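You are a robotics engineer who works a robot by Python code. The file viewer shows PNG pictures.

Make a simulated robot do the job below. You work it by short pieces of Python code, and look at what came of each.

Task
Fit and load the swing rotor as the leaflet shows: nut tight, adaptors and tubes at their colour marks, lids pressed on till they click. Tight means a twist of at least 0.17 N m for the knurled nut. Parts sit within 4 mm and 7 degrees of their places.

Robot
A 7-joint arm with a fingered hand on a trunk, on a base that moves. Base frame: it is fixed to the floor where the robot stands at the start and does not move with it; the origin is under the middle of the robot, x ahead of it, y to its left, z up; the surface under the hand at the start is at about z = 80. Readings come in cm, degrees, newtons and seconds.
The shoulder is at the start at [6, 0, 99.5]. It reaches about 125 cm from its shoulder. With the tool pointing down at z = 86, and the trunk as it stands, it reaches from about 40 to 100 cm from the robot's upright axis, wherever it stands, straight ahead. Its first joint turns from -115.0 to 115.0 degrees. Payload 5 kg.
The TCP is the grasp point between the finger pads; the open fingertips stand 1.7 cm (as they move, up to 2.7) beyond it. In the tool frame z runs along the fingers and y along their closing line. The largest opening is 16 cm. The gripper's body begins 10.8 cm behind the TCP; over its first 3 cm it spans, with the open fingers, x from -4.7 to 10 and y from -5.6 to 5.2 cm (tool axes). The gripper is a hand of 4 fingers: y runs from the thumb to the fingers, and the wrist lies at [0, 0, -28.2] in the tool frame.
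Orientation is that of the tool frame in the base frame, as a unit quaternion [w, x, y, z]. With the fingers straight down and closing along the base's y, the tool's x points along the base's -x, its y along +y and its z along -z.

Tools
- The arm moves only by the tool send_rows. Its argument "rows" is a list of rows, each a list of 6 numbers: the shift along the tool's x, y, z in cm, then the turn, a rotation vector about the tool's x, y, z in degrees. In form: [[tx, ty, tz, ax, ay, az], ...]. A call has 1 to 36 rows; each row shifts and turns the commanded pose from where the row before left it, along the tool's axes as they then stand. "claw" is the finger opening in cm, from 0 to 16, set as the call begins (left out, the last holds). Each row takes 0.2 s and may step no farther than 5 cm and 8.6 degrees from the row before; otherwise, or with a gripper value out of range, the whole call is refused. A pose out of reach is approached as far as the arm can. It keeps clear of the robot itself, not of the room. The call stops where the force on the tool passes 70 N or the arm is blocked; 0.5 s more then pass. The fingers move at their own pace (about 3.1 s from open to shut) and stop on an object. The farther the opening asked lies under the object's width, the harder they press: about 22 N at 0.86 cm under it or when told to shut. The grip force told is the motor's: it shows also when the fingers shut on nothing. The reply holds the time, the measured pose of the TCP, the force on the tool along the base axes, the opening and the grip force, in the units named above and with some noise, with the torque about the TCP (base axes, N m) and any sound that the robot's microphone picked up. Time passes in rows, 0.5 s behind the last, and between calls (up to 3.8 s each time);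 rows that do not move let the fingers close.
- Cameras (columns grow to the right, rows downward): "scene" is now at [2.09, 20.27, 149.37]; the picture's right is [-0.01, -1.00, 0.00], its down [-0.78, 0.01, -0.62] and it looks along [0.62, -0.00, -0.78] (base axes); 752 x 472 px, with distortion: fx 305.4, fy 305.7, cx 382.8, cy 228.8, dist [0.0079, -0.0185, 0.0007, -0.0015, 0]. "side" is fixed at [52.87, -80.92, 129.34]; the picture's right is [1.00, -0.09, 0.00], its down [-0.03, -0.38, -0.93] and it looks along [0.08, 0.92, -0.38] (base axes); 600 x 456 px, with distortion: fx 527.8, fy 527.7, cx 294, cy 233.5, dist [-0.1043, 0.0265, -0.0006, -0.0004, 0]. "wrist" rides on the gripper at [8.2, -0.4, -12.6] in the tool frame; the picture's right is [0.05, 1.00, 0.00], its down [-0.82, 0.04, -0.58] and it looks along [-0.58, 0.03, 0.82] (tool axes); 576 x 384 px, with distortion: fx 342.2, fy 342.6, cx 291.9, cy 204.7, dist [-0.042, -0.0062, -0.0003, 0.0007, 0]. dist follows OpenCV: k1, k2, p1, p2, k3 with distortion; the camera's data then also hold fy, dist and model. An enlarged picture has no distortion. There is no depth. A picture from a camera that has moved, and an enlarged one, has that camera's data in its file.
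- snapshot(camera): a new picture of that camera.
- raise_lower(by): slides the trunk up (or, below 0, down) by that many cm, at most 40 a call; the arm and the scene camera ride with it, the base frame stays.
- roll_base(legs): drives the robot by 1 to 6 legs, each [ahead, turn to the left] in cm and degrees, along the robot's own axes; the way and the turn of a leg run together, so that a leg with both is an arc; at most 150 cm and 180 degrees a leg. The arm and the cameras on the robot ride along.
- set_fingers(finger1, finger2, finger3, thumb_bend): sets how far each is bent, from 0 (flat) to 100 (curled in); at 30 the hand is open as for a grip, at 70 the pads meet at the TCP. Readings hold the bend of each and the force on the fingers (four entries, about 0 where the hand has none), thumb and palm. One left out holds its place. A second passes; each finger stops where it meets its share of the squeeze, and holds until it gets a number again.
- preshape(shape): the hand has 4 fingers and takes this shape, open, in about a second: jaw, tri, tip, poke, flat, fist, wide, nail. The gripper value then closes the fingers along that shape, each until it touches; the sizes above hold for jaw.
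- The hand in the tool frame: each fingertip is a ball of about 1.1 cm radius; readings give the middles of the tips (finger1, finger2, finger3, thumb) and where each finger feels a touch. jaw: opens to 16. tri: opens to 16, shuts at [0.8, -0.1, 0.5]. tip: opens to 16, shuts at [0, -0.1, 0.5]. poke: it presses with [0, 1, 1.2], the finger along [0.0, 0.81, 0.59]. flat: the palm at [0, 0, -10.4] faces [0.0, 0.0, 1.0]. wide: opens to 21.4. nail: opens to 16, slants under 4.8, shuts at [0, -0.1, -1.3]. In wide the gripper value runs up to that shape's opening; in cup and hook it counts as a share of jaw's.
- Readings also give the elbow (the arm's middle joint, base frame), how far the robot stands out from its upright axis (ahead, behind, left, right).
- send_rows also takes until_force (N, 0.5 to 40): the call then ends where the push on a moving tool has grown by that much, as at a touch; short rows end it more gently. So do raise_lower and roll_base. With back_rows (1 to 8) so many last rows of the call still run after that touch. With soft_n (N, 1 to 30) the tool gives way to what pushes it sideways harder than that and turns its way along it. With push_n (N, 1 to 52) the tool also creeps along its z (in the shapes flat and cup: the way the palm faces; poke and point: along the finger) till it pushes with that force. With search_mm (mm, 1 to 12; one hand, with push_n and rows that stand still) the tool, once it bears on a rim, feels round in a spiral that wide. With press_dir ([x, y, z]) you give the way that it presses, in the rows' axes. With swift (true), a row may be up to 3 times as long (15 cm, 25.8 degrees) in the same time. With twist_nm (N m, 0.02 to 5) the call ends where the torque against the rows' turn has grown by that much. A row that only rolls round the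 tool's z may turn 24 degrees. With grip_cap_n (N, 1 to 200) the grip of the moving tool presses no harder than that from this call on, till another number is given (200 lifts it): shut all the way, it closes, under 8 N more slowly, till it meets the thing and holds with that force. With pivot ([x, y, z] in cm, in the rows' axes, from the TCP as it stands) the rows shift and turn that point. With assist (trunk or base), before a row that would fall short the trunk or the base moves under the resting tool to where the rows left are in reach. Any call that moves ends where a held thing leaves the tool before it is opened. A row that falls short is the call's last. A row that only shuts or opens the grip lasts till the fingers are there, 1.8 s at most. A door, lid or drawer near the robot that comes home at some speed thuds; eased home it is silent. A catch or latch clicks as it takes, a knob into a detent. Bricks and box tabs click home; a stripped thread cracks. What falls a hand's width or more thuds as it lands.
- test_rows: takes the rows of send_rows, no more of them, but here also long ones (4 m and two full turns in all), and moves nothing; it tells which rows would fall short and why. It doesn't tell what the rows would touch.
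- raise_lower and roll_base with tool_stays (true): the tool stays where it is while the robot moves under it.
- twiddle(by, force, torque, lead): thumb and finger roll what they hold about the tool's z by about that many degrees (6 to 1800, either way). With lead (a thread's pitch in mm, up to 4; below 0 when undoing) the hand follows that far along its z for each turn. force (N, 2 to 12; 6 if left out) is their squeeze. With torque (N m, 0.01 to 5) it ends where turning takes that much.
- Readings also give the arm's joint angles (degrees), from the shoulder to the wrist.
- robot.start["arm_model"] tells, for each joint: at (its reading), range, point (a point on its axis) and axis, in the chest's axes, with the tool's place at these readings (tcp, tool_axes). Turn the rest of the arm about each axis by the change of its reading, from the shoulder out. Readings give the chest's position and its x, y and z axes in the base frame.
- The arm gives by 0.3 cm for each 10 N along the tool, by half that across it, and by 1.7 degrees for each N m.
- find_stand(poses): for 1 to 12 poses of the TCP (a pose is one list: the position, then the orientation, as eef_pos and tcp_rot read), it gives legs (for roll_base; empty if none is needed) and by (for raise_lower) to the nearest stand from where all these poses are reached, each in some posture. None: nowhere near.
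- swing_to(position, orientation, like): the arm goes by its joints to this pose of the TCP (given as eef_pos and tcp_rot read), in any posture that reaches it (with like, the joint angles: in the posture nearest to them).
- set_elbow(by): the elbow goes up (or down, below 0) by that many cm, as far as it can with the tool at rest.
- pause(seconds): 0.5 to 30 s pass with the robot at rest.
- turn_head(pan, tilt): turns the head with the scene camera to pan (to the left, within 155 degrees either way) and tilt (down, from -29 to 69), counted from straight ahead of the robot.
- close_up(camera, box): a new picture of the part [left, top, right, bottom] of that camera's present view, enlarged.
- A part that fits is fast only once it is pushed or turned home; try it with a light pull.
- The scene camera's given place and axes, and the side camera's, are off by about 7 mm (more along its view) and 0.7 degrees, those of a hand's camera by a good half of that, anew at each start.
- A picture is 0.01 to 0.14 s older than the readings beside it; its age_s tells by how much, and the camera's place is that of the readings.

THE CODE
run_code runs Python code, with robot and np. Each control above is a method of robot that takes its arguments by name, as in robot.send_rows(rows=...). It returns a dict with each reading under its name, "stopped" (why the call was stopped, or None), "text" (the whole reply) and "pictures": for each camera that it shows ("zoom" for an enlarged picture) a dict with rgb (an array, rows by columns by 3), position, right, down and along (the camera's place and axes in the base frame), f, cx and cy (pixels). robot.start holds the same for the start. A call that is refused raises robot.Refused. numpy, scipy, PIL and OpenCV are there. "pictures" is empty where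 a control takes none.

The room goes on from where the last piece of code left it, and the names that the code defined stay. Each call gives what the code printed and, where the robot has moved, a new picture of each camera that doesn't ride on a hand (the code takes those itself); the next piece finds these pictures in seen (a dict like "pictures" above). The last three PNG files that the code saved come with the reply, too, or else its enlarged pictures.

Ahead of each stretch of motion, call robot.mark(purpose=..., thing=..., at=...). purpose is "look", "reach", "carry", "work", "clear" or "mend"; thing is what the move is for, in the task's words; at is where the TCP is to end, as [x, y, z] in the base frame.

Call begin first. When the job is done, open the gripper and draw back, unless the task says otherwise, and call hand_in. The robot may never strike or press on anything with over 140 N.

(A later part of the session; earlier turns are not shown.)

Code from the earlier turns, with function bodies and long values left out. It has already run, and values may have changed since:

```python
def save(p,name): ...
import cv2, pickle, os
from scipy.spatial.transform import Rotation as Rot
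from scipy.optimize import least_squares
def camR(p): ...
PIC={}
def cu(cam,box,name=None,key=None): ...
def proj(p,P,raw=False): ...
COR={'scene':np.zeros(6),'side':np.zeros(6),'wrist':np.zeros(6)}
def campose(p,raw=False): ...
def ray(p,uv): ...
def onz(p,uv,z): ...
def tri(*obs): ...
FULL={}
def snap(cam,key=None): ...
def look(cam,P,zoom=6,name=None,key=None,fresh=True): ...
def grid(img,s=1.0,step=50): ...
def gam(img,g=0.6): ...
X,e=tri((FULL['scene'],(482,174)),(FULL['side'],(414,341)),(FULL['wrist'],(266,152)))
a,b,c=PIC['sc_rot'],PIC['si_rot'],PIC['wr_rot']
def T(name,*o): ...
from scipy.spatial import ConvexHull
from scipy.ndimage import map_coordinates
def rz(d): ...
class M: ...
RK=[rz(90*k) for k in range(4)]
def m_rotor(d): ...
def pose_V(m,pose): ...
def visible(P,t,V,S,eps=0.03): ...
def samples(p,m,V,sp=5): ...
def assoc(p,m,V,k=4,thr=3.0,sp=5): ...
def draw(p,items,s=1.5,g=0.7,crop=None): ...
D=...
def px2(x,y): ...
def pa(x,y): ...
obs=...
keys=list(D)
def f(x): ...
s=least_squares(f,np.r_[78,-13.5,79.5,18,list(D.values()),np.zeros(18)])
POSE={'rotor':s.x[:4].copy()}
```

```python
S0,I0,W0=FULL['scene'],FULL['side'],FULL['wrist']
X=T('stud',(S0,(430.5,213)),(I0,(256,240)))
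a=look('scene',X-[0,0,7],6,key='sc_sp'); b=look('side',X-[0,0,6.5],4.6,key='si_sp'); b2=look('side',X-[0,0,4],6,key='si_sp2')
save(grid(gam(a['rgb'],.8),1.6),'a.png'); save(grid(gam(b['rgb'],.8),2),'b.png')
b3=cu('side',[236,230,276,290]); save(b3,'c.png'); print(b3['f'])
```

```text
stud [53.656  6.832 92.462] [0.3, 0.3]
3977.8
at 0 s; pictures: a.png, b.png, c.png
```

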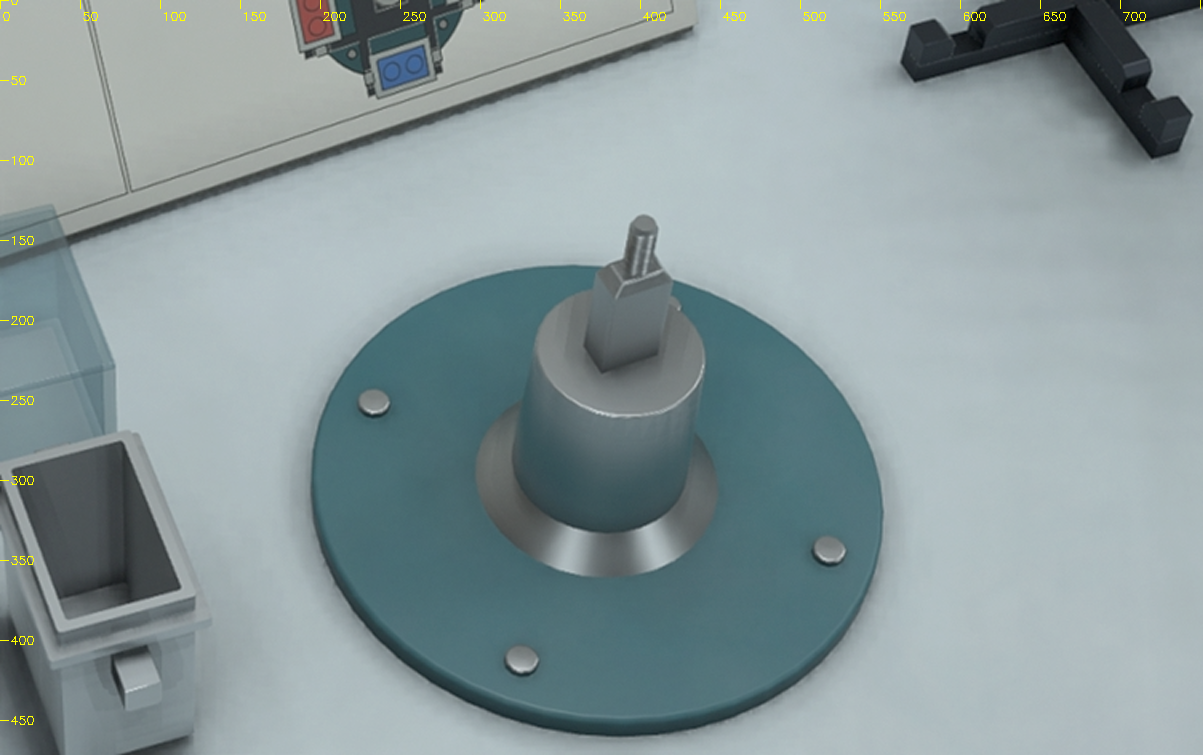

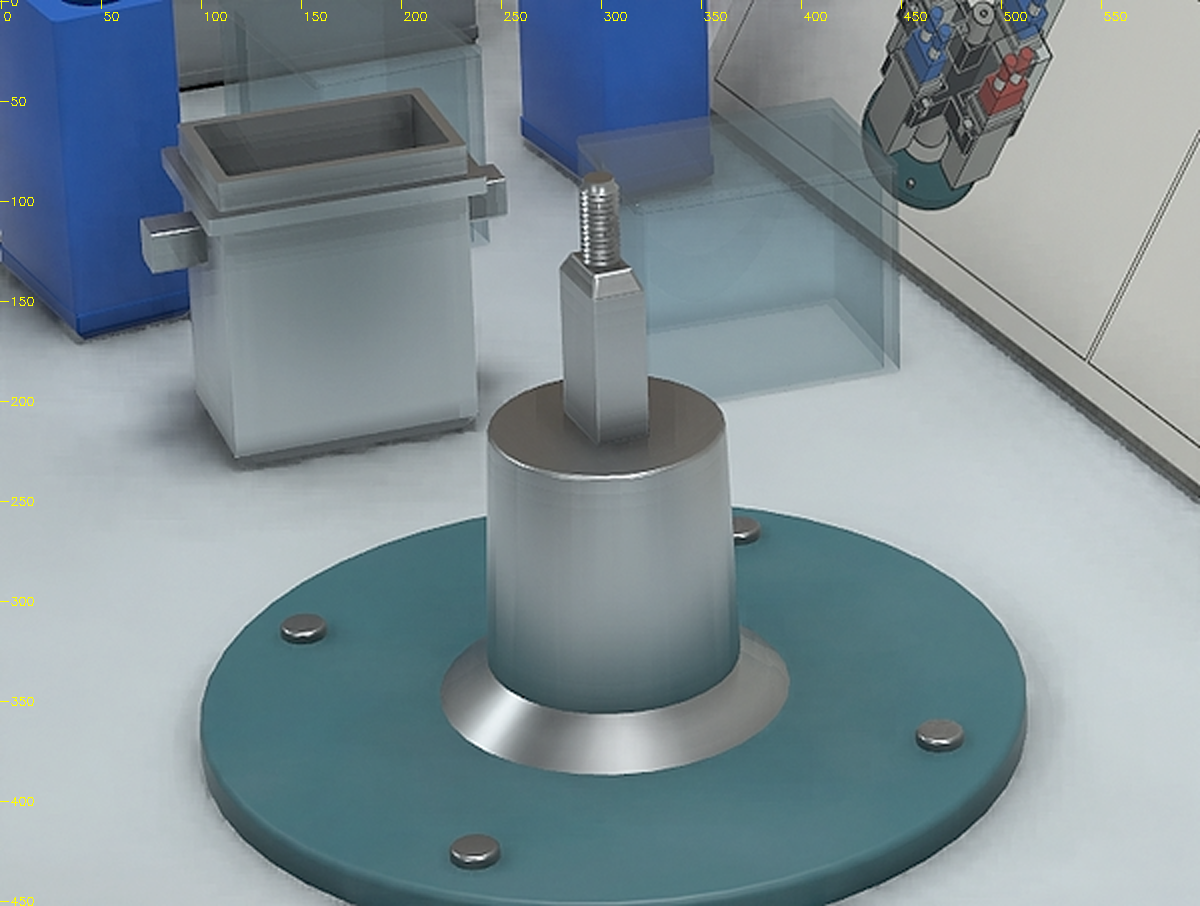

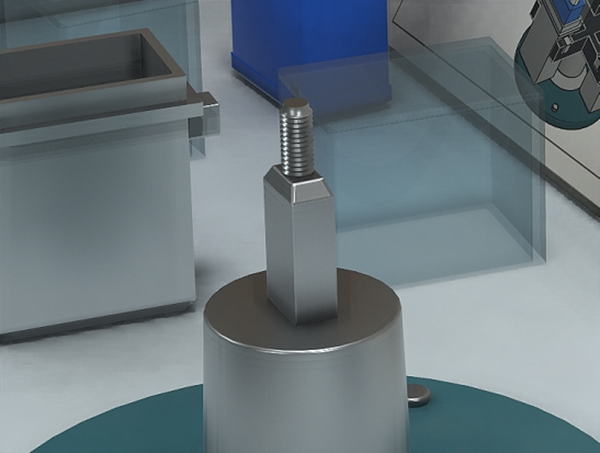

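```python
X=T('bk1',(S0,(448,136)),(I0,(494,288)),(W0,(317,253)))
XN=T('nut',(I0,(441,296)),(W0,(358,205)))
a=look('scene',X-[0,0,3],6,key='sc_b1'); b=look('side',(X+XN)/2-[0,0,1.5],6,key='si_b1'); c=look('wrist',(X+XN)/2-[0,0,1.],4.2,key='wr_b1')
save(grid(gam(a['rgb'],.8)[130:340,250:520],4),'a.png'); save(grid(gam(b['rgb'],.8),2),'b.png'); save(grid(gam(c['rgb'],.8),2),'c.png')
```

```text
bk1 [94.063 -5.074 87.138] [0.18, 0.11, 0.14]
nut [87.207  1.28  82.45 ] [0.05, 0.05]
at 0 s; pictures: a.png, b.png, c.png
```

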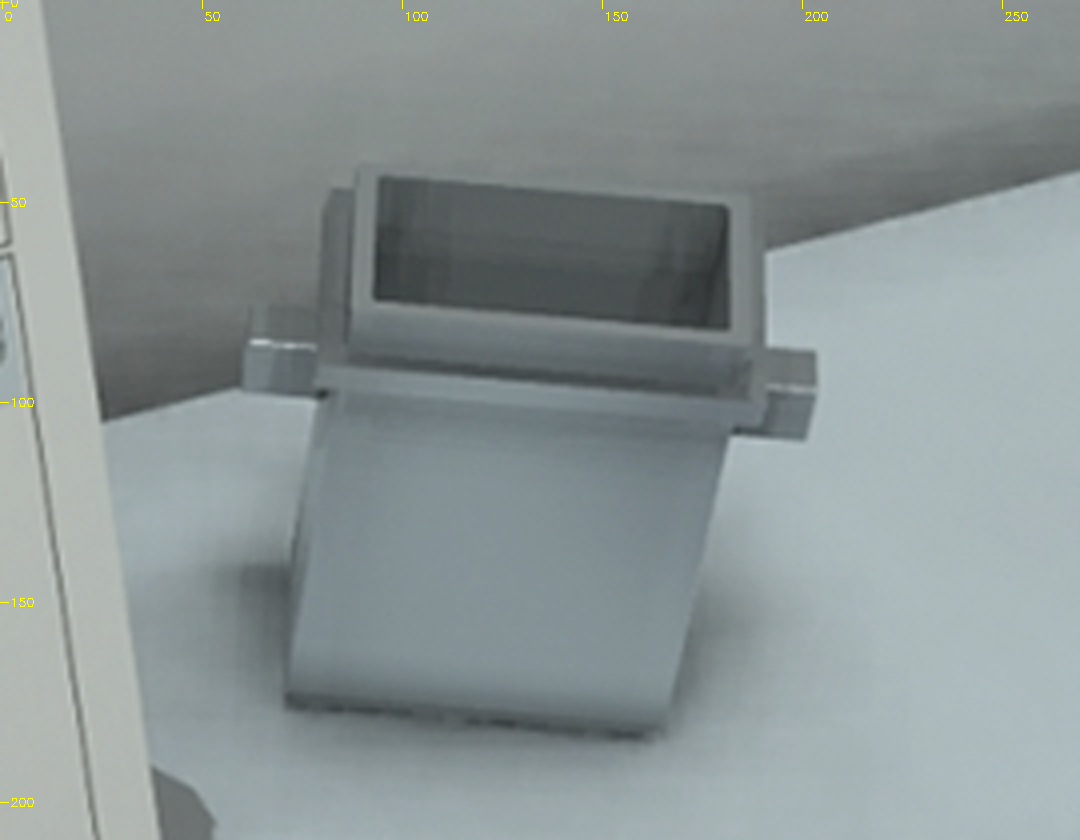

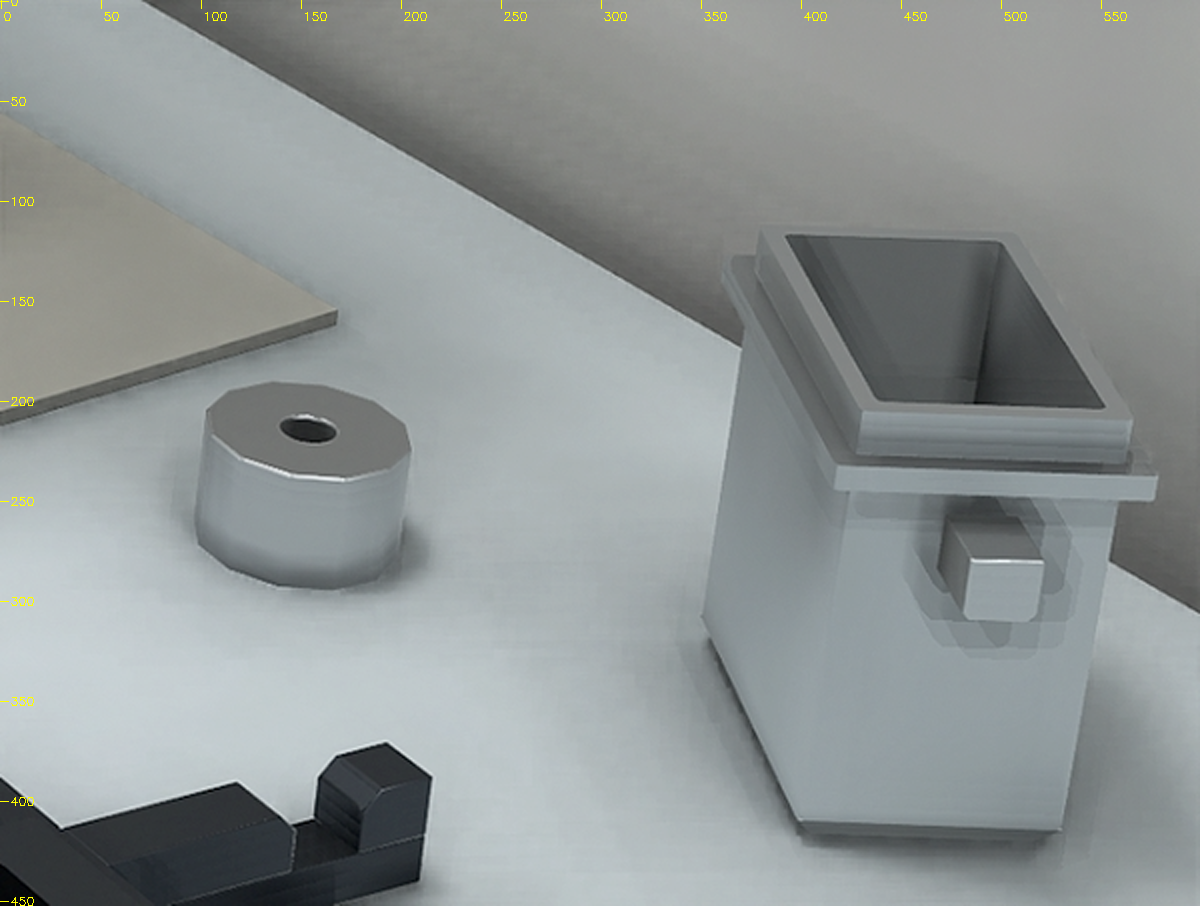

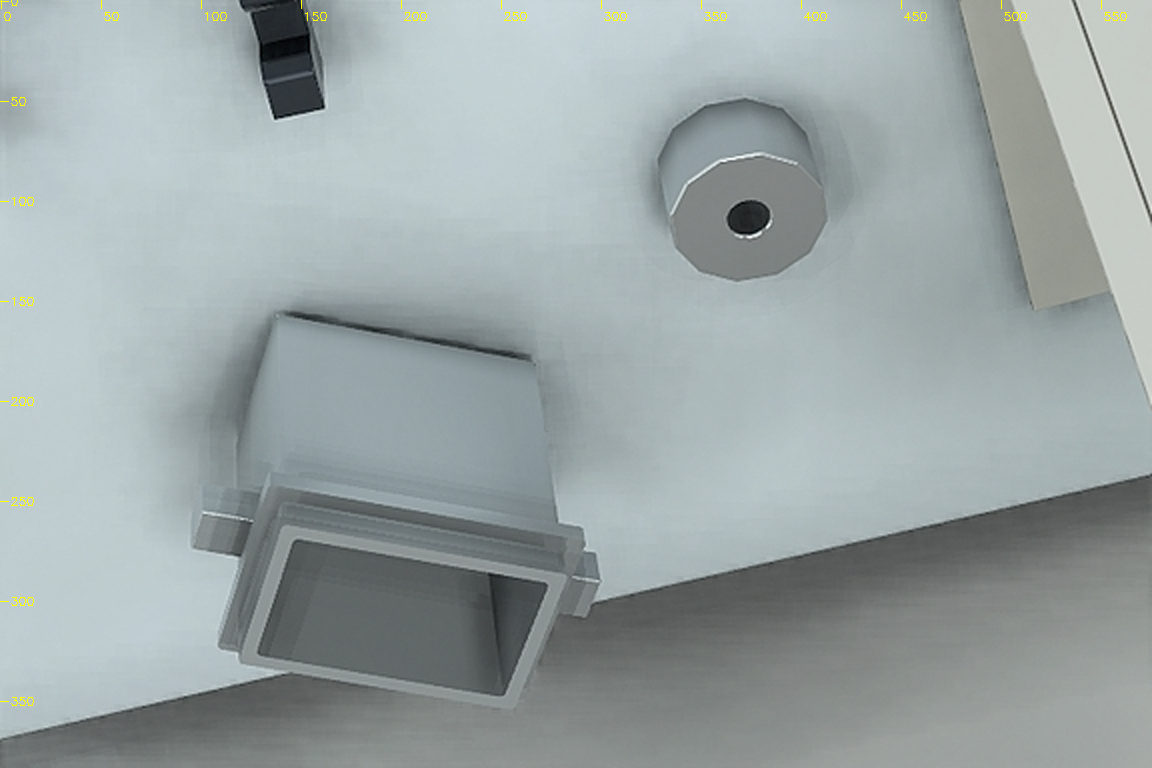

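```python
a=cu('scene',[295,262,420.3,340.6],key='sc_A'); b=cu('scene',[295,205,420.3,283.6],key='sc_B'); c=cu('scene',[205,170,330.3,248.6],key='sc_C')
save(grid(gam(a['rgb'],.8),1.6),'a.png'); save(grid(gam(b['rgb'],.8),1.6),'b.png'); save(grid(gam(c['rgb'],.8),1.6),'c.png')
```

```text
at 0 s; pictures: a.png, b.png, c.png
```

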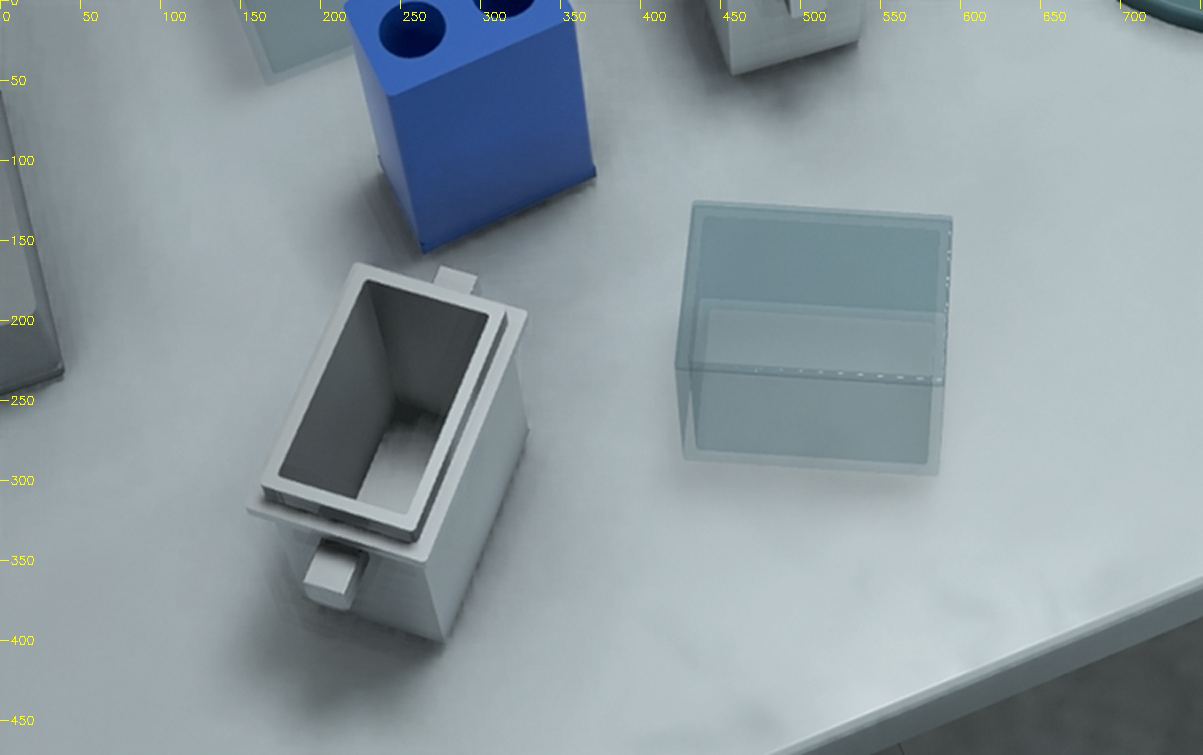

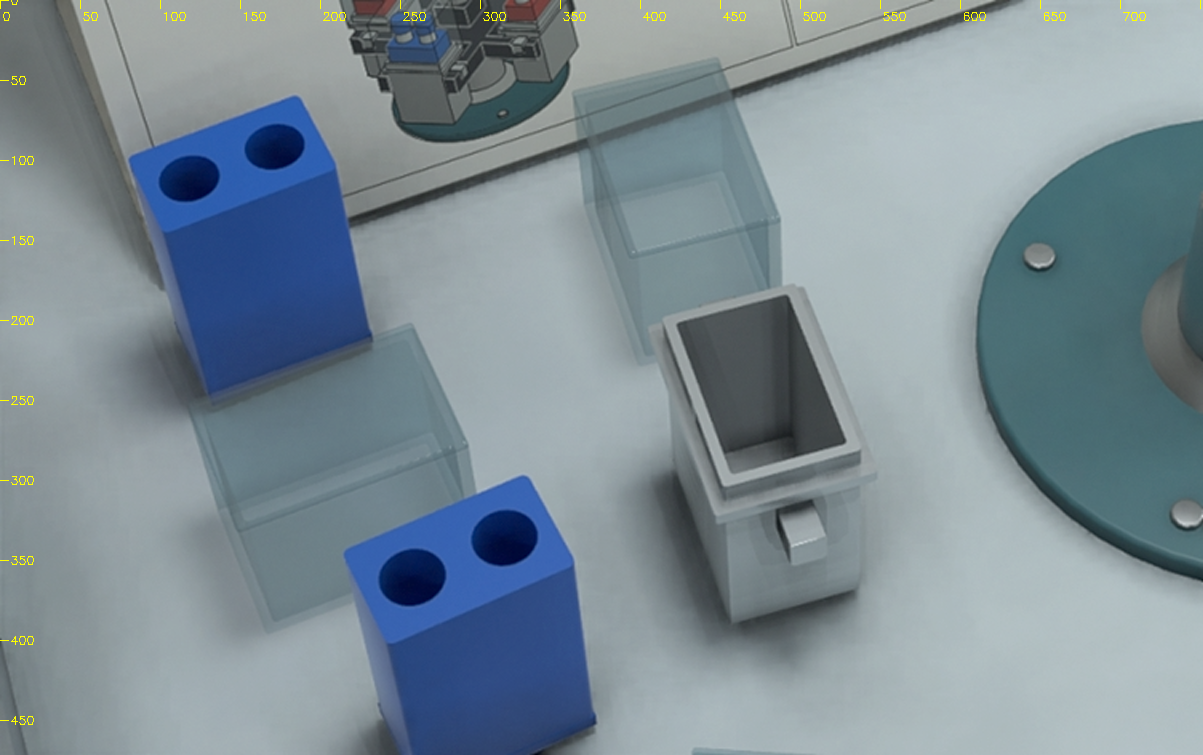

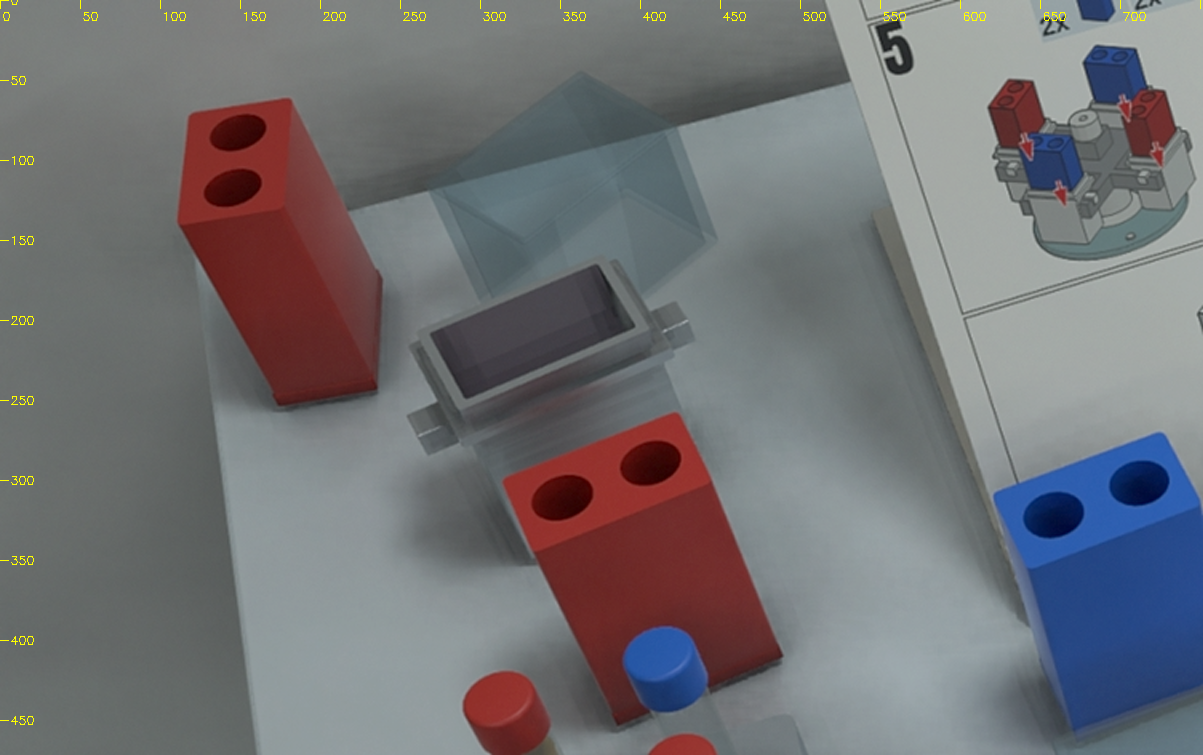

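```python
a=cu('side',[130,212,230,288],key='si_A'); b=cu('side',[200,203,300,279],key='si_B'); c=cu('side',[167,175,267,251],key='si_T')
d=cu('side',[210,170,310,246],key='si_C'); e=cu('scene',[215,235,340.3,313.6],key='sc_T')
save(grid(gam(a['rgb'],.8),2),'a.png'); save(grid(gam(b['rgb'],.8),2),'b.png'); save(grid(gam(c['rgb'],.8),2),'c.png')
```

```text
at 0 s; pictures: a.png, b.png, c.png
```

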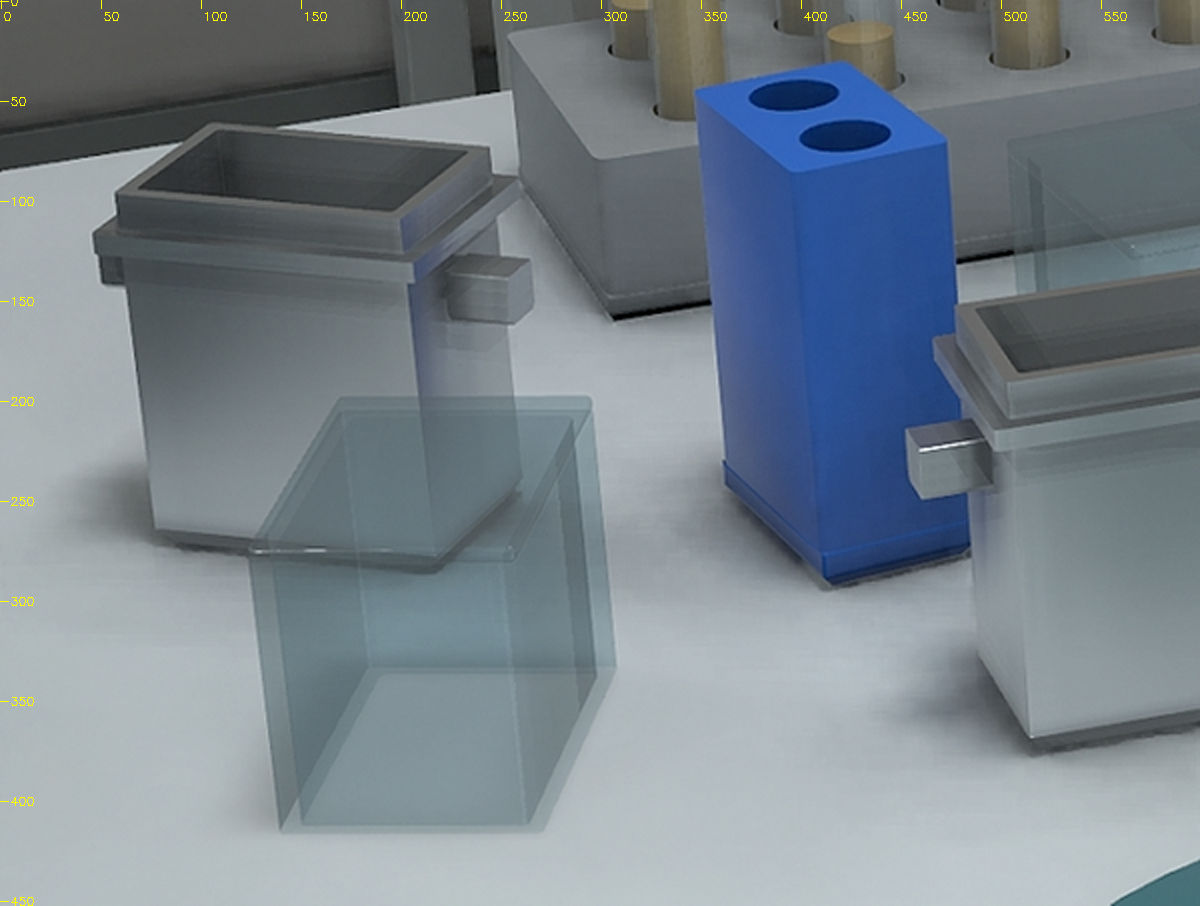

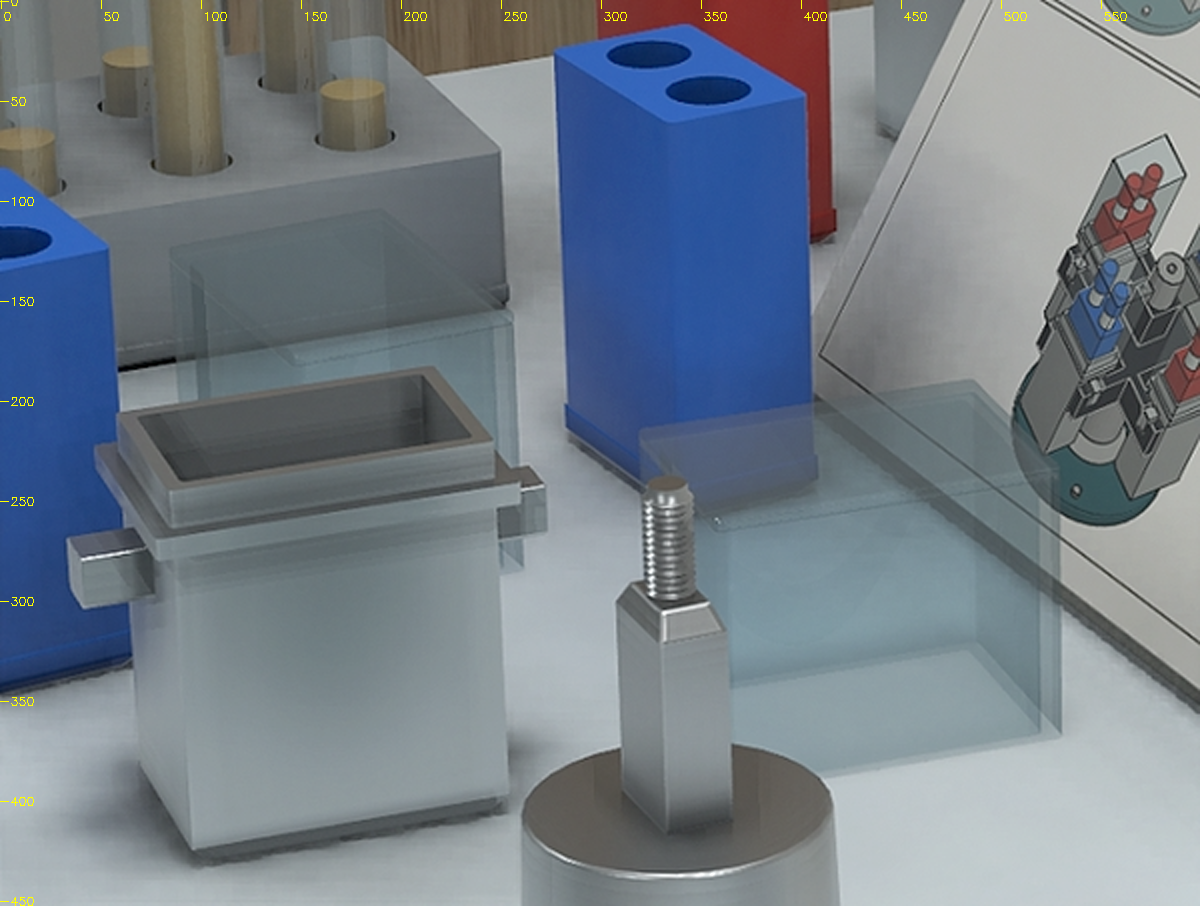

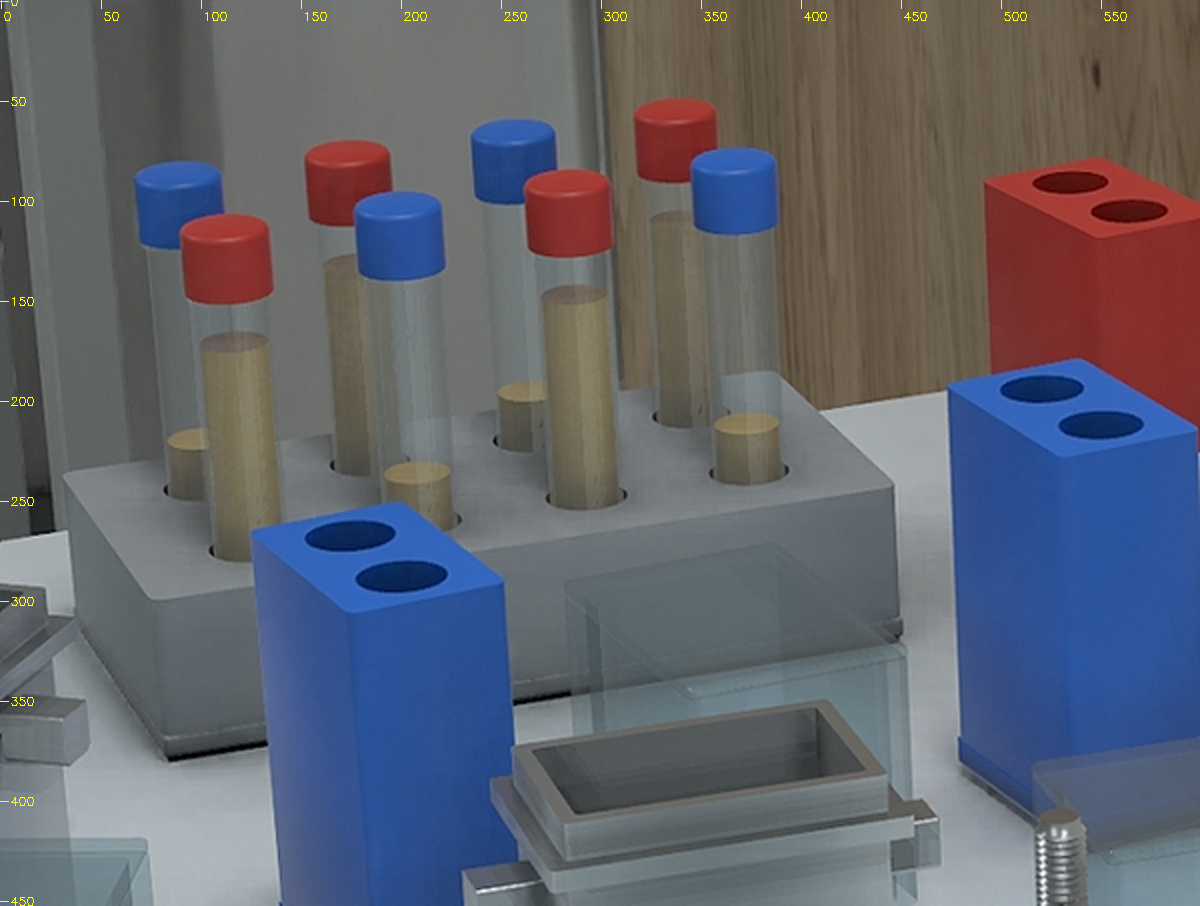

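```python
save(grid(gam(PIC['si_C']['rgb'],.8),2),'a.png'); save(grid(gam(PIC['sc_T']['rgb'],.8),1.6),'b.png')
```

```text
at 0 s; pictures: a.png, b.png
```

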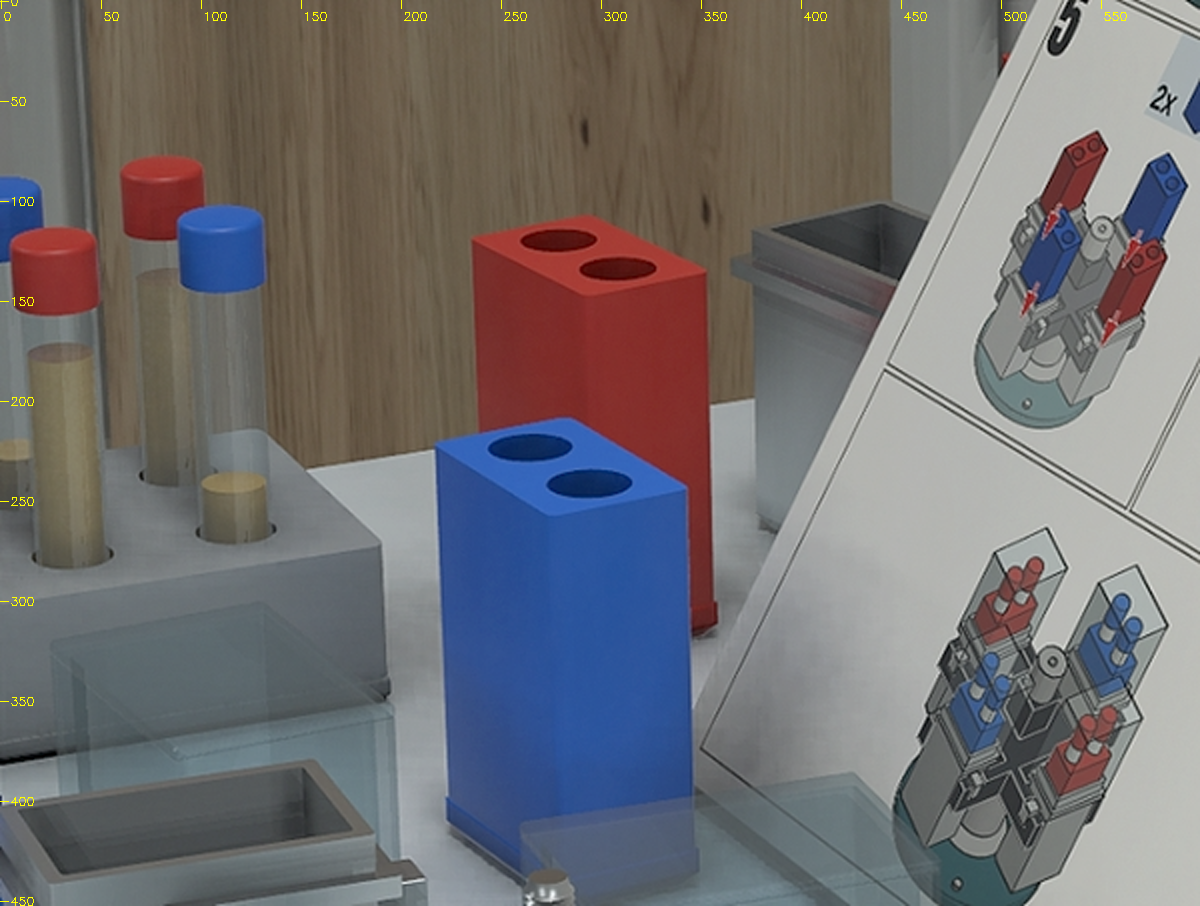

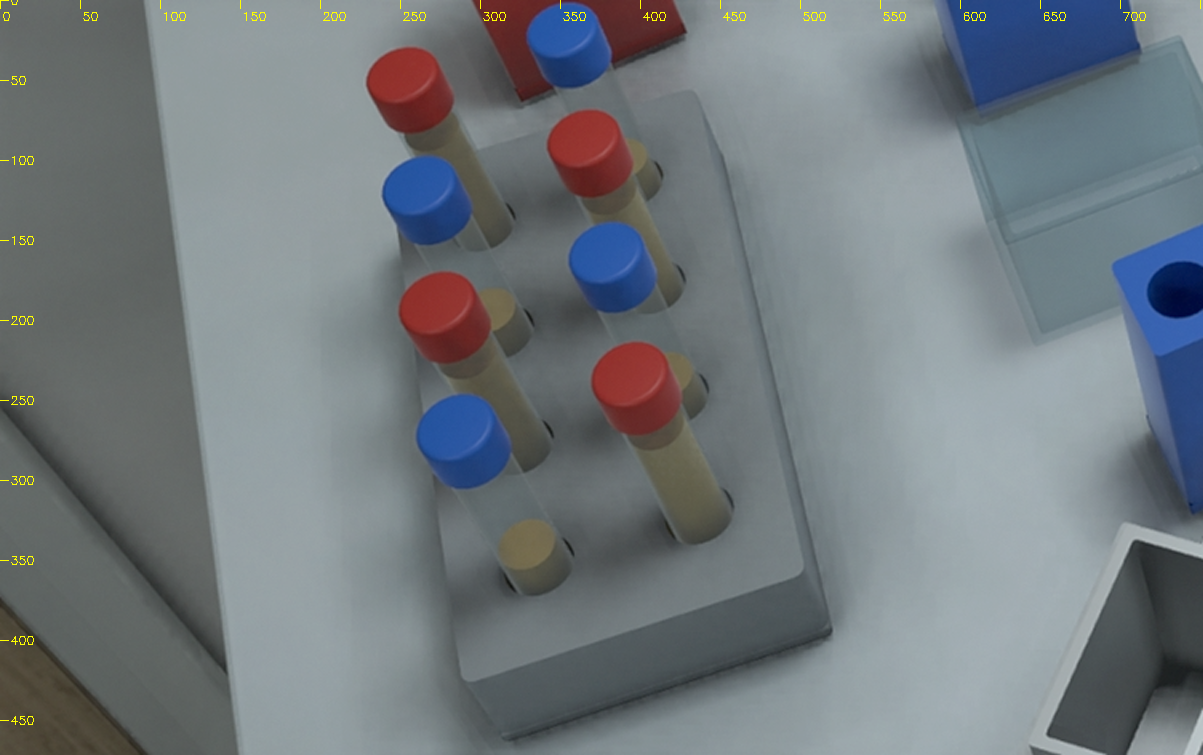

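```python
def g(key,x,y,s=None):
    s=s or (1.6 if key.startswith('sc') else 2); return PIC[key],((x+.5)/s-.5,(y+.5)/s-.5)
T('B3 in',g('sc_B',731,474),g('si_B',136,416)); T('B3 in',g('sc_B',846,443),g('si_B',181,482)); T('B3 in',g('sc_B',788,295),g('si_B',474,437));T('B3 in',g('sc_B',677,323),g('si_B',423,376))
T('B3 bot',g('sc_B',858,589),g('si_B',193,850))
T('AB1',g('sc_B',337,168),g('si_B',668,124));T('AB1',g('sc_B',298,95),g('si_B',807,93));T('AB1',g('sc_B',129,158),g('si_B',691,23));T('AB1',g('sc_B',166,232),g('si_B',554,49))
T('AB1h',g('sc_B',189,178),g('si_B',649,55));T('AB1h',g('sc_B',274,146),g('si_B',708,90))
T('L1',g('sc_A',944,385),g('si_A',248,553));T('L1',g('sc_A',953,217),g('si_A',514,553));T('L1',g('sc_A',693,201),g('si_A',592,397));T('L1b',g('sc_A',938,475),g('si_A',279,832))
T('stud',g('sc_sp',644,224),g('si_sp',598,178));T('shank0',g('sc_sp',603,371),g('si_sp',564,407));T('shank0',g('sc_sp',658,353),g('si_sp',597,445));T('shank1',g('sc_sp',613,299),g('si_sp',560,270));T('shank1',g('sc_sp',671,284),g('si_sp',594,298))
T('scr',g('sc_sp',521,658),g('si_sp',303,625));T('scr',g('sc_sp',829,548),g('si_sp',475,848))
TUBE={}
for k,(u,v) in {'R0':((633,372),(225,226)),'B1':((608,251),(398,204)),'R2':((585,137),(567,181)),'B3':((565,30),(733,159)),'B4':((459,424),(178,172)),'R5':((440,301),(347,151)),'B6':((423,184),(513,130)),'R7':((406,74),(675,108))}.items():
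    TUBE[k]=T(k,g('sc_T',*u),g('si_T',*v))
T('rack',g('sc_T',804,572),g('si_T',155,600));T('rack',g('sc_T',694,90),g('si_T',895,483));T('rack',g('sc_T',462,682),g('si_T',63,473))
T('nut',g('si_b1',308,428),g('wr_b1',748,217))
# leaflet
a=cu('scene',[270,85,450,235],key='sc_L'); b=cu('side',[260,115,450,320],key='si_L')
T('lf TR',(a,(576,28)),(b,(490,101)));T('lf BR',(a,(616,341)),(b,(321,433))); T('lf TL',(a,(117,135)),(b,(222,14)))
T('foot',g('si_b1',337,311),g('wr_b1',1033,309))
for uv in [(249,395),(226,190),(498,125),(600,252)]: print(onz(S0,uv,80))
```

```text
B3 in [44.626 22.01  87.134] [0.07, 0.07]
B3 in [45.553 19.011 87.117] [0.07, 0.07]
B3 in [50.505 20.484 87.111] [0.1, 0.1]
B3 in [49.599 23.48  87.09 ] [0.08, 0.08]
B3 bot [45.362 18.66  80.293] [0.08, 0.08]
AB1 [54.206 32.862 88.313] [0.07, 0.07]
AB1 [56.911 34.191 88.358] [0.1, 0.1]
AB1 [54.757 38.665 88.307] [0.13, 0.13]
AB1 [52.034 37.297 88.346] [0.1, 0.1]
AB1h [53.922 36.896 88.317] [0.07, 0.07]
AB1h [55.023 34.673 88.333] [0.07, 0.07]
L1 [32.658 16.958 85.24 ] [0.08, 0.08]
L1 [37.133 16.537 85.239] [0.07, 0.07]
L1 [37.703 22.995 85.284] [0.09, 0.09]
L1b [32.67  16.94  80.006] [0.05, 0.05]
stud [53.679  6.478 92.069] [0.07, 0.07]
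shank0 [52.86   7.056 86.842] [0.06, 0.06]
shank0 [53.503  5.424 86.779] [0.03, 0.03]
shank1 [52.898  7.124 89.858] [0.03, 0.03]
shank1 [53.479  5.503 89.894] [0.12, 0.12]
scr [47.241  9.324 80.941] [0.04, 0.04]
scr [50.861  0.007 80.939] [0.03, 0.03]
R0 [37.543 42.123 90.545] [0.13, 0.13]
B1 [40.923 43.357 90.519] [0.12, 0.12]
R2 [44.294 44.571 90.526] [0.12, 0.12]
B3 [47.669 45.748 90.523] [0.13, 0.13]
B4 [36.214 45.856 90.575] [0.12, 0.12]
R5 [39.581 47.068 90.549] [0.13, 0.13]
B6 [42.966 48.255 90.542] [0.13, 0.13]
R7 [46.333 49.458 90.558] [0.14, 0.14]
rack [35.877 39.349 83.58 ] [0.11, 0.11]
rack [50.775 44.655 83.615] [0.12, 0.12]
rack [33.094 47.175 83.584] [0.1, 0.1]
nut [87.534  1.439 81.988] [0.04, 0.04]
lf TR [ 86.659   6.47  106.516] [0.09, 0.09]
lf BR [73.015  0.949 80.137] [0.17, 0.17]
lf TL [ 70.303  45.007 106.747] [0.37, 0.37]
foot [90.774  8.43  80.227] [0.07, 0.07]
[15.199 47.085 80.   ]
[75.775 69.835 80.   ]
[112.126 -29.553  80.   ]
[ 48.961 -41.954  80.   ]
at 0 s; pictures: 048_zoom.png, 049_zoom.png
```

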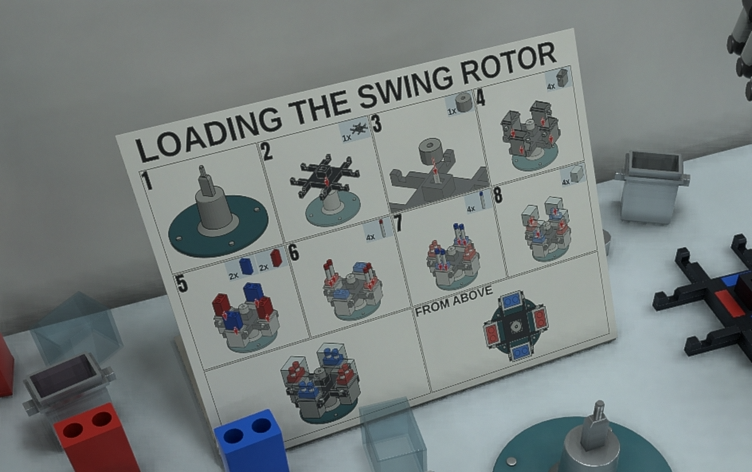

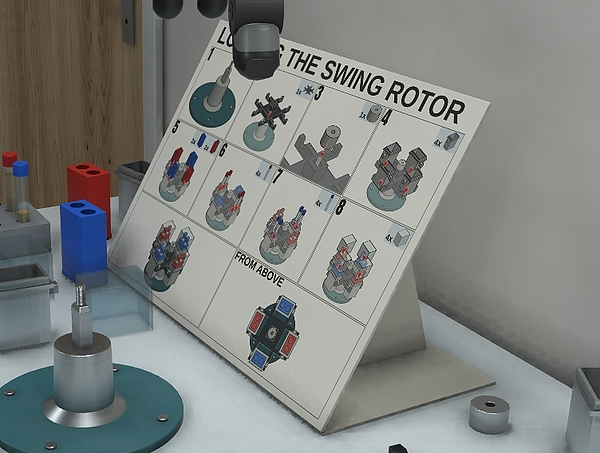

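```python
D.update(b_l=2.9,b_w=1.87,b_h=7.1,b_il=2.58,b_iw=1.57,b_f0=5.95,b_f1=6.35,b_fl=3.2,b_fw=2.17,b_tl=4.05,b_tw=.48,b_t0=4.55,b_t1=5.5,b_b0=0.3,
         a_l=2.5,a_w=1.5,a_h=8.3,a_hx=1.25,a_hr=.85,l_l=3.25,l_w=2.25,l_h=5.25,l_t=.28,n_r=1.62,n_h=2.0,n_hr=.42,
         s_R=7.5,s_t=.7,s_cr=2.2,s_ch=6.8,s_x=.5,s_y=.87,s_sh=9.9,s_sr=.38,s_top=12.05,s_c0=3.15,s_c1=2.3,s_cz=1.5,t_r=.87,t_h=10.55,t_c=1.4,t_br=.7)
def m_bucket(d):
    m=M(); l,w,h=d['b_l'],d['b_w'],d['b_h']
    m.box(-l,l,-w,w,d['b_b0'],d['b_f0'],b=False); m.box(-l,l,-w,w,d['b_f1'],h); m.rect(-d['b_il'],d['b_il'],-d['b_iw'],d['b_iw'],h)
    m.box(-d['b_fl'],d['b_fl'],-d['b_fw'],d['b_fw'],d['b_f0'],d['b_f1'])
    for R in RK[::2]: m.box(l,d['b_tl'],-d['b_tw'],d['b_tw'],d['b_t0'],d['b_t1'],R)
    return m.done()
def m_adapt(d):
    m=M(); l,w,h=d['a_l'],d['a_w'],d['a_h']; m.box(-l,l,-w,w,0.7,h,a=False)
    for s in(1,-1): m.circ(s*d['a_hx'],0,d['a_hr'],h,12)
    return m.done()
def m_lid(d):
    m=M(); l,w,h,t=d['l_l'],d['l_w'],d['l_h'],d['l_t']; m.box(-l,l,-w,w,0,h); return m.done()
def m_nut(d):
    m=M(); m.cyl(0,0,d['n_r'],d['n_r'],0,d['n_h'],12); m.circ(0,0,d['n_hr'],d['n_h'],10); return m.done()
def m_spin(d):
    m=M(); m.cyl(0,0,d['s_cr'],d['s_cr'],d['s_cz'],d['s_ch'],32,a=False); m.cyl(0,0,d['s_c0'],d['s_c1'],d['s_t'],d['s_cz'],32)
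    m.box(-d['s_x'],d['s_x'],-d['s_y'],d['s_y'],d['s_ch'],d['s_sh']); m.cyl(0,0,d['s_sr'],d['s_sr']*.8,d['s_sh'],d['s_top'],8,a=False)
    return m.done()
def m_tube(d):
    m=M(); m.cyl(0,0,d['t_r'],d['t_r'],d['t_h']-d['t_c'],d['t_h']-.1,16); return m.done()
MOD=dict(rotor=m_rotor,bucket=m_bucket,adapt=m_adapt,lid=m_lid,nut=m_nut,spin=m_spin,tube=m_tube)
KIND={'rotor':'rotor'}
def init(name,kind,key,pts,z,s=None):
    P=np.array([onz(*g(key,*u,s),80+z) for u in pts]); c=P.mean(0)
    e=[(P[1]-P[0]+P[2]-P[3])/2,(P[2]-P[1]+P[3]-P[0])/2]; L=[np.linalg.norm(x) for x in e]; v=e[int(np.argmax(L))]
    POSE[name]=np.array([c[0],c[1],80,(np.degrees(np.arctan2(v[1],v[0]))+90)%180-90]); KIND[name]=kind; print(name,POSE[name],np.array(L))
init('K1','bucket','wr_b1',[(295,540),(549,583),(505,696),(256,654)],7.1)
init('K2','bucket','sc_A',[(366,280),(490,316),(403,515),(278,475)],7.1)
init('K3','bucket','sc_B',[(677,323),(788,295),(846,443),(731,474)],7.1)
init('K4','bucket','sc_C',[(430,334),(601,264),(636,329),(466,399)],7.1)
init('AB1','adapt','sc_B',[(129,158),(298,95),(337,168),(166,232)],8.3)
init('AB2','adapt','sc_B',[(343,552),(526,475),(575,563),(390,643)],8.3)
init('AR1','adapt','sc_C',[(189,113),(291,98),(285,208),(178,225)],8.3)
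init('AR2','adapt','sc_C',[(502,480),(679,412),(712,481),(535,551)],8.3)
init('L1','lid','sc_A',[(693,201),(953,217),(944,385),(675,368)],5.25)
init('L2','lid','sc_B',[(573,92),(718,58),(781,217),(632,256)],5.25)
init('L3','lid','sc_B',[(189,406),(412,323),(468,445),(238,530)],5.25)
init('L4','lid','sc_C',[(428,190),(581,71),(676,128),(523,250)],5.25)
POSE['nut']=np.array([87.53,1.44,80,-8.]); KIND['nut']='nut'
POSE['spin']=np.array([53.68,6.45,80,20.]); KIND['spin']='spin'
def gfit(views,objs,dims=(),cams=(),ks=(5,3,2),npose=(0,1,3),sp=5,commonz=False,verbose=True,thr=3.0,prior=None):
    # views: list of (picture, [object names])
    for k in ks:
        ms={kd:MOD[kd](D) for kd in set(KIND[o] for p,ol in views for o in ol)}
        A=[]
        for p,ol in views:
            for o in ol:
                m=ms[KIND[o]]; ei,ts,q,nr,n=assoc(p,m,pose_V(m,POSE[o]),k,thr,sp); A.append((p,o,m.E[ei],ts,q,nr,n))
        idx=list(npose)
        x0=np.r_[np.concatenate([POSE[o][idx] for o in objs]) if objs else [],[D[k_] for k_ in dims],np.concatenate([COR[c] for c in cams]) if cams else [],[POSE[objs[0]][2]] if commonz else []]
        def f(x,split=False):
            i=0
            for o in objs: POSE[o][idx]=x[i:i+len(idx)]; i+=len(idx)
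            for k_ in dims: D[k_]=x[i]; i+=1
            for c in cams: COR[c]=x[i:i+6].copy(); i+=6
            if commonz:
                for o in objs: POSE[o][2]=x[-1]
            mm={kd:MOD[kd](D) for kd in ms} if dims else ms; r=[]
            for p,o,E,ts,q,nr,n in A:
                V=pose_V(mm[KIND[o]],POSE[o]); r.append(((proj(p,V[E[:,0]]*(1-ts)+V[E[:,1]]*ts)-q)*nr).sum(1) if len(q) else np.zeros(0))
            if split: return r
            r.append((x-x0)*0.3)
            for c in cams: r.append(COR[c]/(np.array([.4,.4,.6,.4,.4,.4])*(0.55 if c=='wrist' else 1)))
            if prior: r.append(prior())
            return np.concatenate(r)
        s=least_squares(f,x0,loss='soft_l1',f_scale=0.5,max_nfev=15); R=f(s.x,True)
    if verbose:
        print(' '.join('%s/%s:%d/%d,%.2f'%(a[0]['cam'][:2],a[1],len(r),a[6],np.median(np.abs(r)) if len(r) else 0) for a,r in zip(A,R)))
        for o in objs: print(o,POSE[o])
def show(p,ol,name,s=1.6,g=.8,crop=None): save(draw(p,[(MOD[KIND[o]](D),POSE[o]) for o in ol],s,g,crop),name)
VIEWS=[(PIC[k],ol.split()) for k,ol in dict(sc_rot='rotor',si_rot='rotor',wr_rot='rotor',sc_b1='K1',si_b1='K1 nut',wr_b1='K1 nut',sc_sp='spin',si_sp='spin',sc_A='K2 L1',sc_B='K3 AB1 AB2 L2 L3',sc_C='AR1 AR2 K4 L4',si_A='K2 L1 AB2',si_B='K3 AB1 L2',si_C='AR2').items()]
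import time; t0=time.time()
objs=[o for o in POSE]
dims=[k for k in D if k not in('t_r','t_h','t_c','t_br','s_R','l_t','s_sr')]
gfit(VIEWS,objs,dims,['scene','side','wrist'],ks=(4,2.5),commonz=True,sp=7); print(time.time()-t0)
print({k:round(float(v),2) for k,v in D.items()},COR)
show(PIC['sc_B'],'K3 AB1 AB2 L2 L3'.split(),'a.png'); show(PIC['si_B'],'K3 AB1 L2 spin'.split(),'b.png',2); show(PIC['wr_b1'],'K1 nut'.split(),'c.png',2)
```

```text
K1 [94.247 -5.237 80.    80.498] [5.218 3.175]
K2 [ 31.716  29.945  80.    -18.695] [3.111 5.129]
K3 [47.486 21.224 80.    16.604] [3.133 5.134]
K4 [ 62.198  53.311  80.    -57.726] [5.166 3.135]
AB1 [ 54.374  35.721  80.    -63.483] [4.957 2.998]
AB2 [ 41.384  28.704  80.    -63.431] [4.953 2.975]
AR1 [68.395 63.379 80.    13.451] [3.037 5.052]
AR2 [ 55.287  49.335  80.    -60.796] [4.994 2.966]
L1 [35.095 19.941 80.    84.941] [6.459 4.504]
L2 [57.067 23.678 80.    16.721] [4.445 6.467]
L3 [ 47.644  32.928  80.    -65.628] [6.431 4.453]
L4 [ 71.579  55.413  80.    -33.322] [6.599 4.579]
sc/rotor:613/723,0.27 si/rotor:887/967,0.28 wr/rotor:751/781,0.21 sc/K1:188/211,0.24 si/K1:191/392,0.23 si/nut:52/53,0.55 wr/K1:288/306,0.25 wr/nut:47/47,0.37 sc/spin:65/114,0.36 si/spin:109/125,0.26 sc/K2:356/373,0.31 sc/L1:139/139,0.62 sc/K3:280/294,0.28 sc/AB1:115/115,0.27 sc/AB2:111/113,0.40 sc/L2:99/113,0.41 sc/L3:106/127,0.62 sc/AR1:111/111,0.17 sc/AR2:106/106,0.27 sc/K4:233/279,0.18 sc/L4:64/113,0.62 si/K2:306/324,0.18 si/L1:107/151,0.63 si/AB2:116/144,0.30 si/K3:323/339,0.16 si/AB1:112/138,0.33 si/L2:109/153,0.59 si/AR2:92/128,0.58
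rotor [ 77.312 -14.309  79.792  18.204]
K1 [93.98  -5.256 79.792 80.532]
K2 [ 31.227  30.207  79.792 -18.209]
K3 [47.126 21.405 79.792 17.006]
K4 [ 61.899  53.856  79.792 -57.296]
AB1 [ 54.041  36.093  79.792 -64.364]
AB2 [ 40.978  28.981  79.792 -64.193]
AR1 [68.085 63.965 79.792 13.755]
AR2 [ 54.935  49.831  79.792 -61.13 ]
L1 [34.62  20.073 79.792 84.413]
L2 [56.749 23.933 79.792 16.1  ]
L3 [ 47.233  33.253  79.792 -66.389]
L4 [ 71.468  55.994  79.792 -35.263]
nut [87.32   1.447 79.792 -1.392]
spin [53.354  6.496 79.792 21.033]
32.242441177368164
{'r_W': 4.11, 'r_aw': 1.03, 'r_L': 9.83, 'r_H': 1.79, 'r_hs': 0.8, 'r_s0': 7.44, 'r_s1': 8.63, 'r_h': 1.7, 'r_HT': 4.0, 'r_hx': 0.59, 'r_hy': 0.94, 'r_m0': 2.4, 'r_m1': 3.83, 'r_mw': 2.02, 'b_l': 2.91, 'b_w': 1.91, 'b_h': 7.21, 'b_il': 2.61, 'b_iw': 1.6, 'b_f0': 6.1, 'b_f1': 6.5, 'b_fl': 3.26, 'b_fw': 2.24, 'b_tl': 4.21, 'b_tw': 0.5, 'b_t0': 4.65, 'b_t1': 5.6, 'b_b0': 0.38, 'a_l': 2.53, 'a_w': 1.52, 'a_h': 8.42, 'a_hx': 1.26, 'a_hr': 0.85, 'l_l': 3.28, 'l_w': 2.29, 'l_h': 5.37, 'l_t': 0.28, 'n_r': 1.61, 'n_h': 2.01, 'n_hr': 0.45, 's_R': 7.5, 's_t': 0.54, 's_cr': 2.37, 's_ch': 6.81, 's_x': 0.56, 's_y': 0.9, 's_sh': 10.03, 's_sr': 0.38, 's_top': 12.22, 's_c0': 3.23, 's_c1': 2.58, 's_cz': 1.56, 't_r': 0.87, 't_h': 10.55, 't_c': 1.4, 't_br': 0.7} {'scene': array([-0.03 , -0.284, -1.896,  0.068,  0.576,  0.427]), 'side': array([-0.019,  0.087, -0.058,  0.052, -0.135,  0.16 ]), 'wrist': array([ 0.005, -0.023,  0.092,  0.428, -0.013, -0.447])}
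at 0 s; pictures: a.png, b.png, c.png
```

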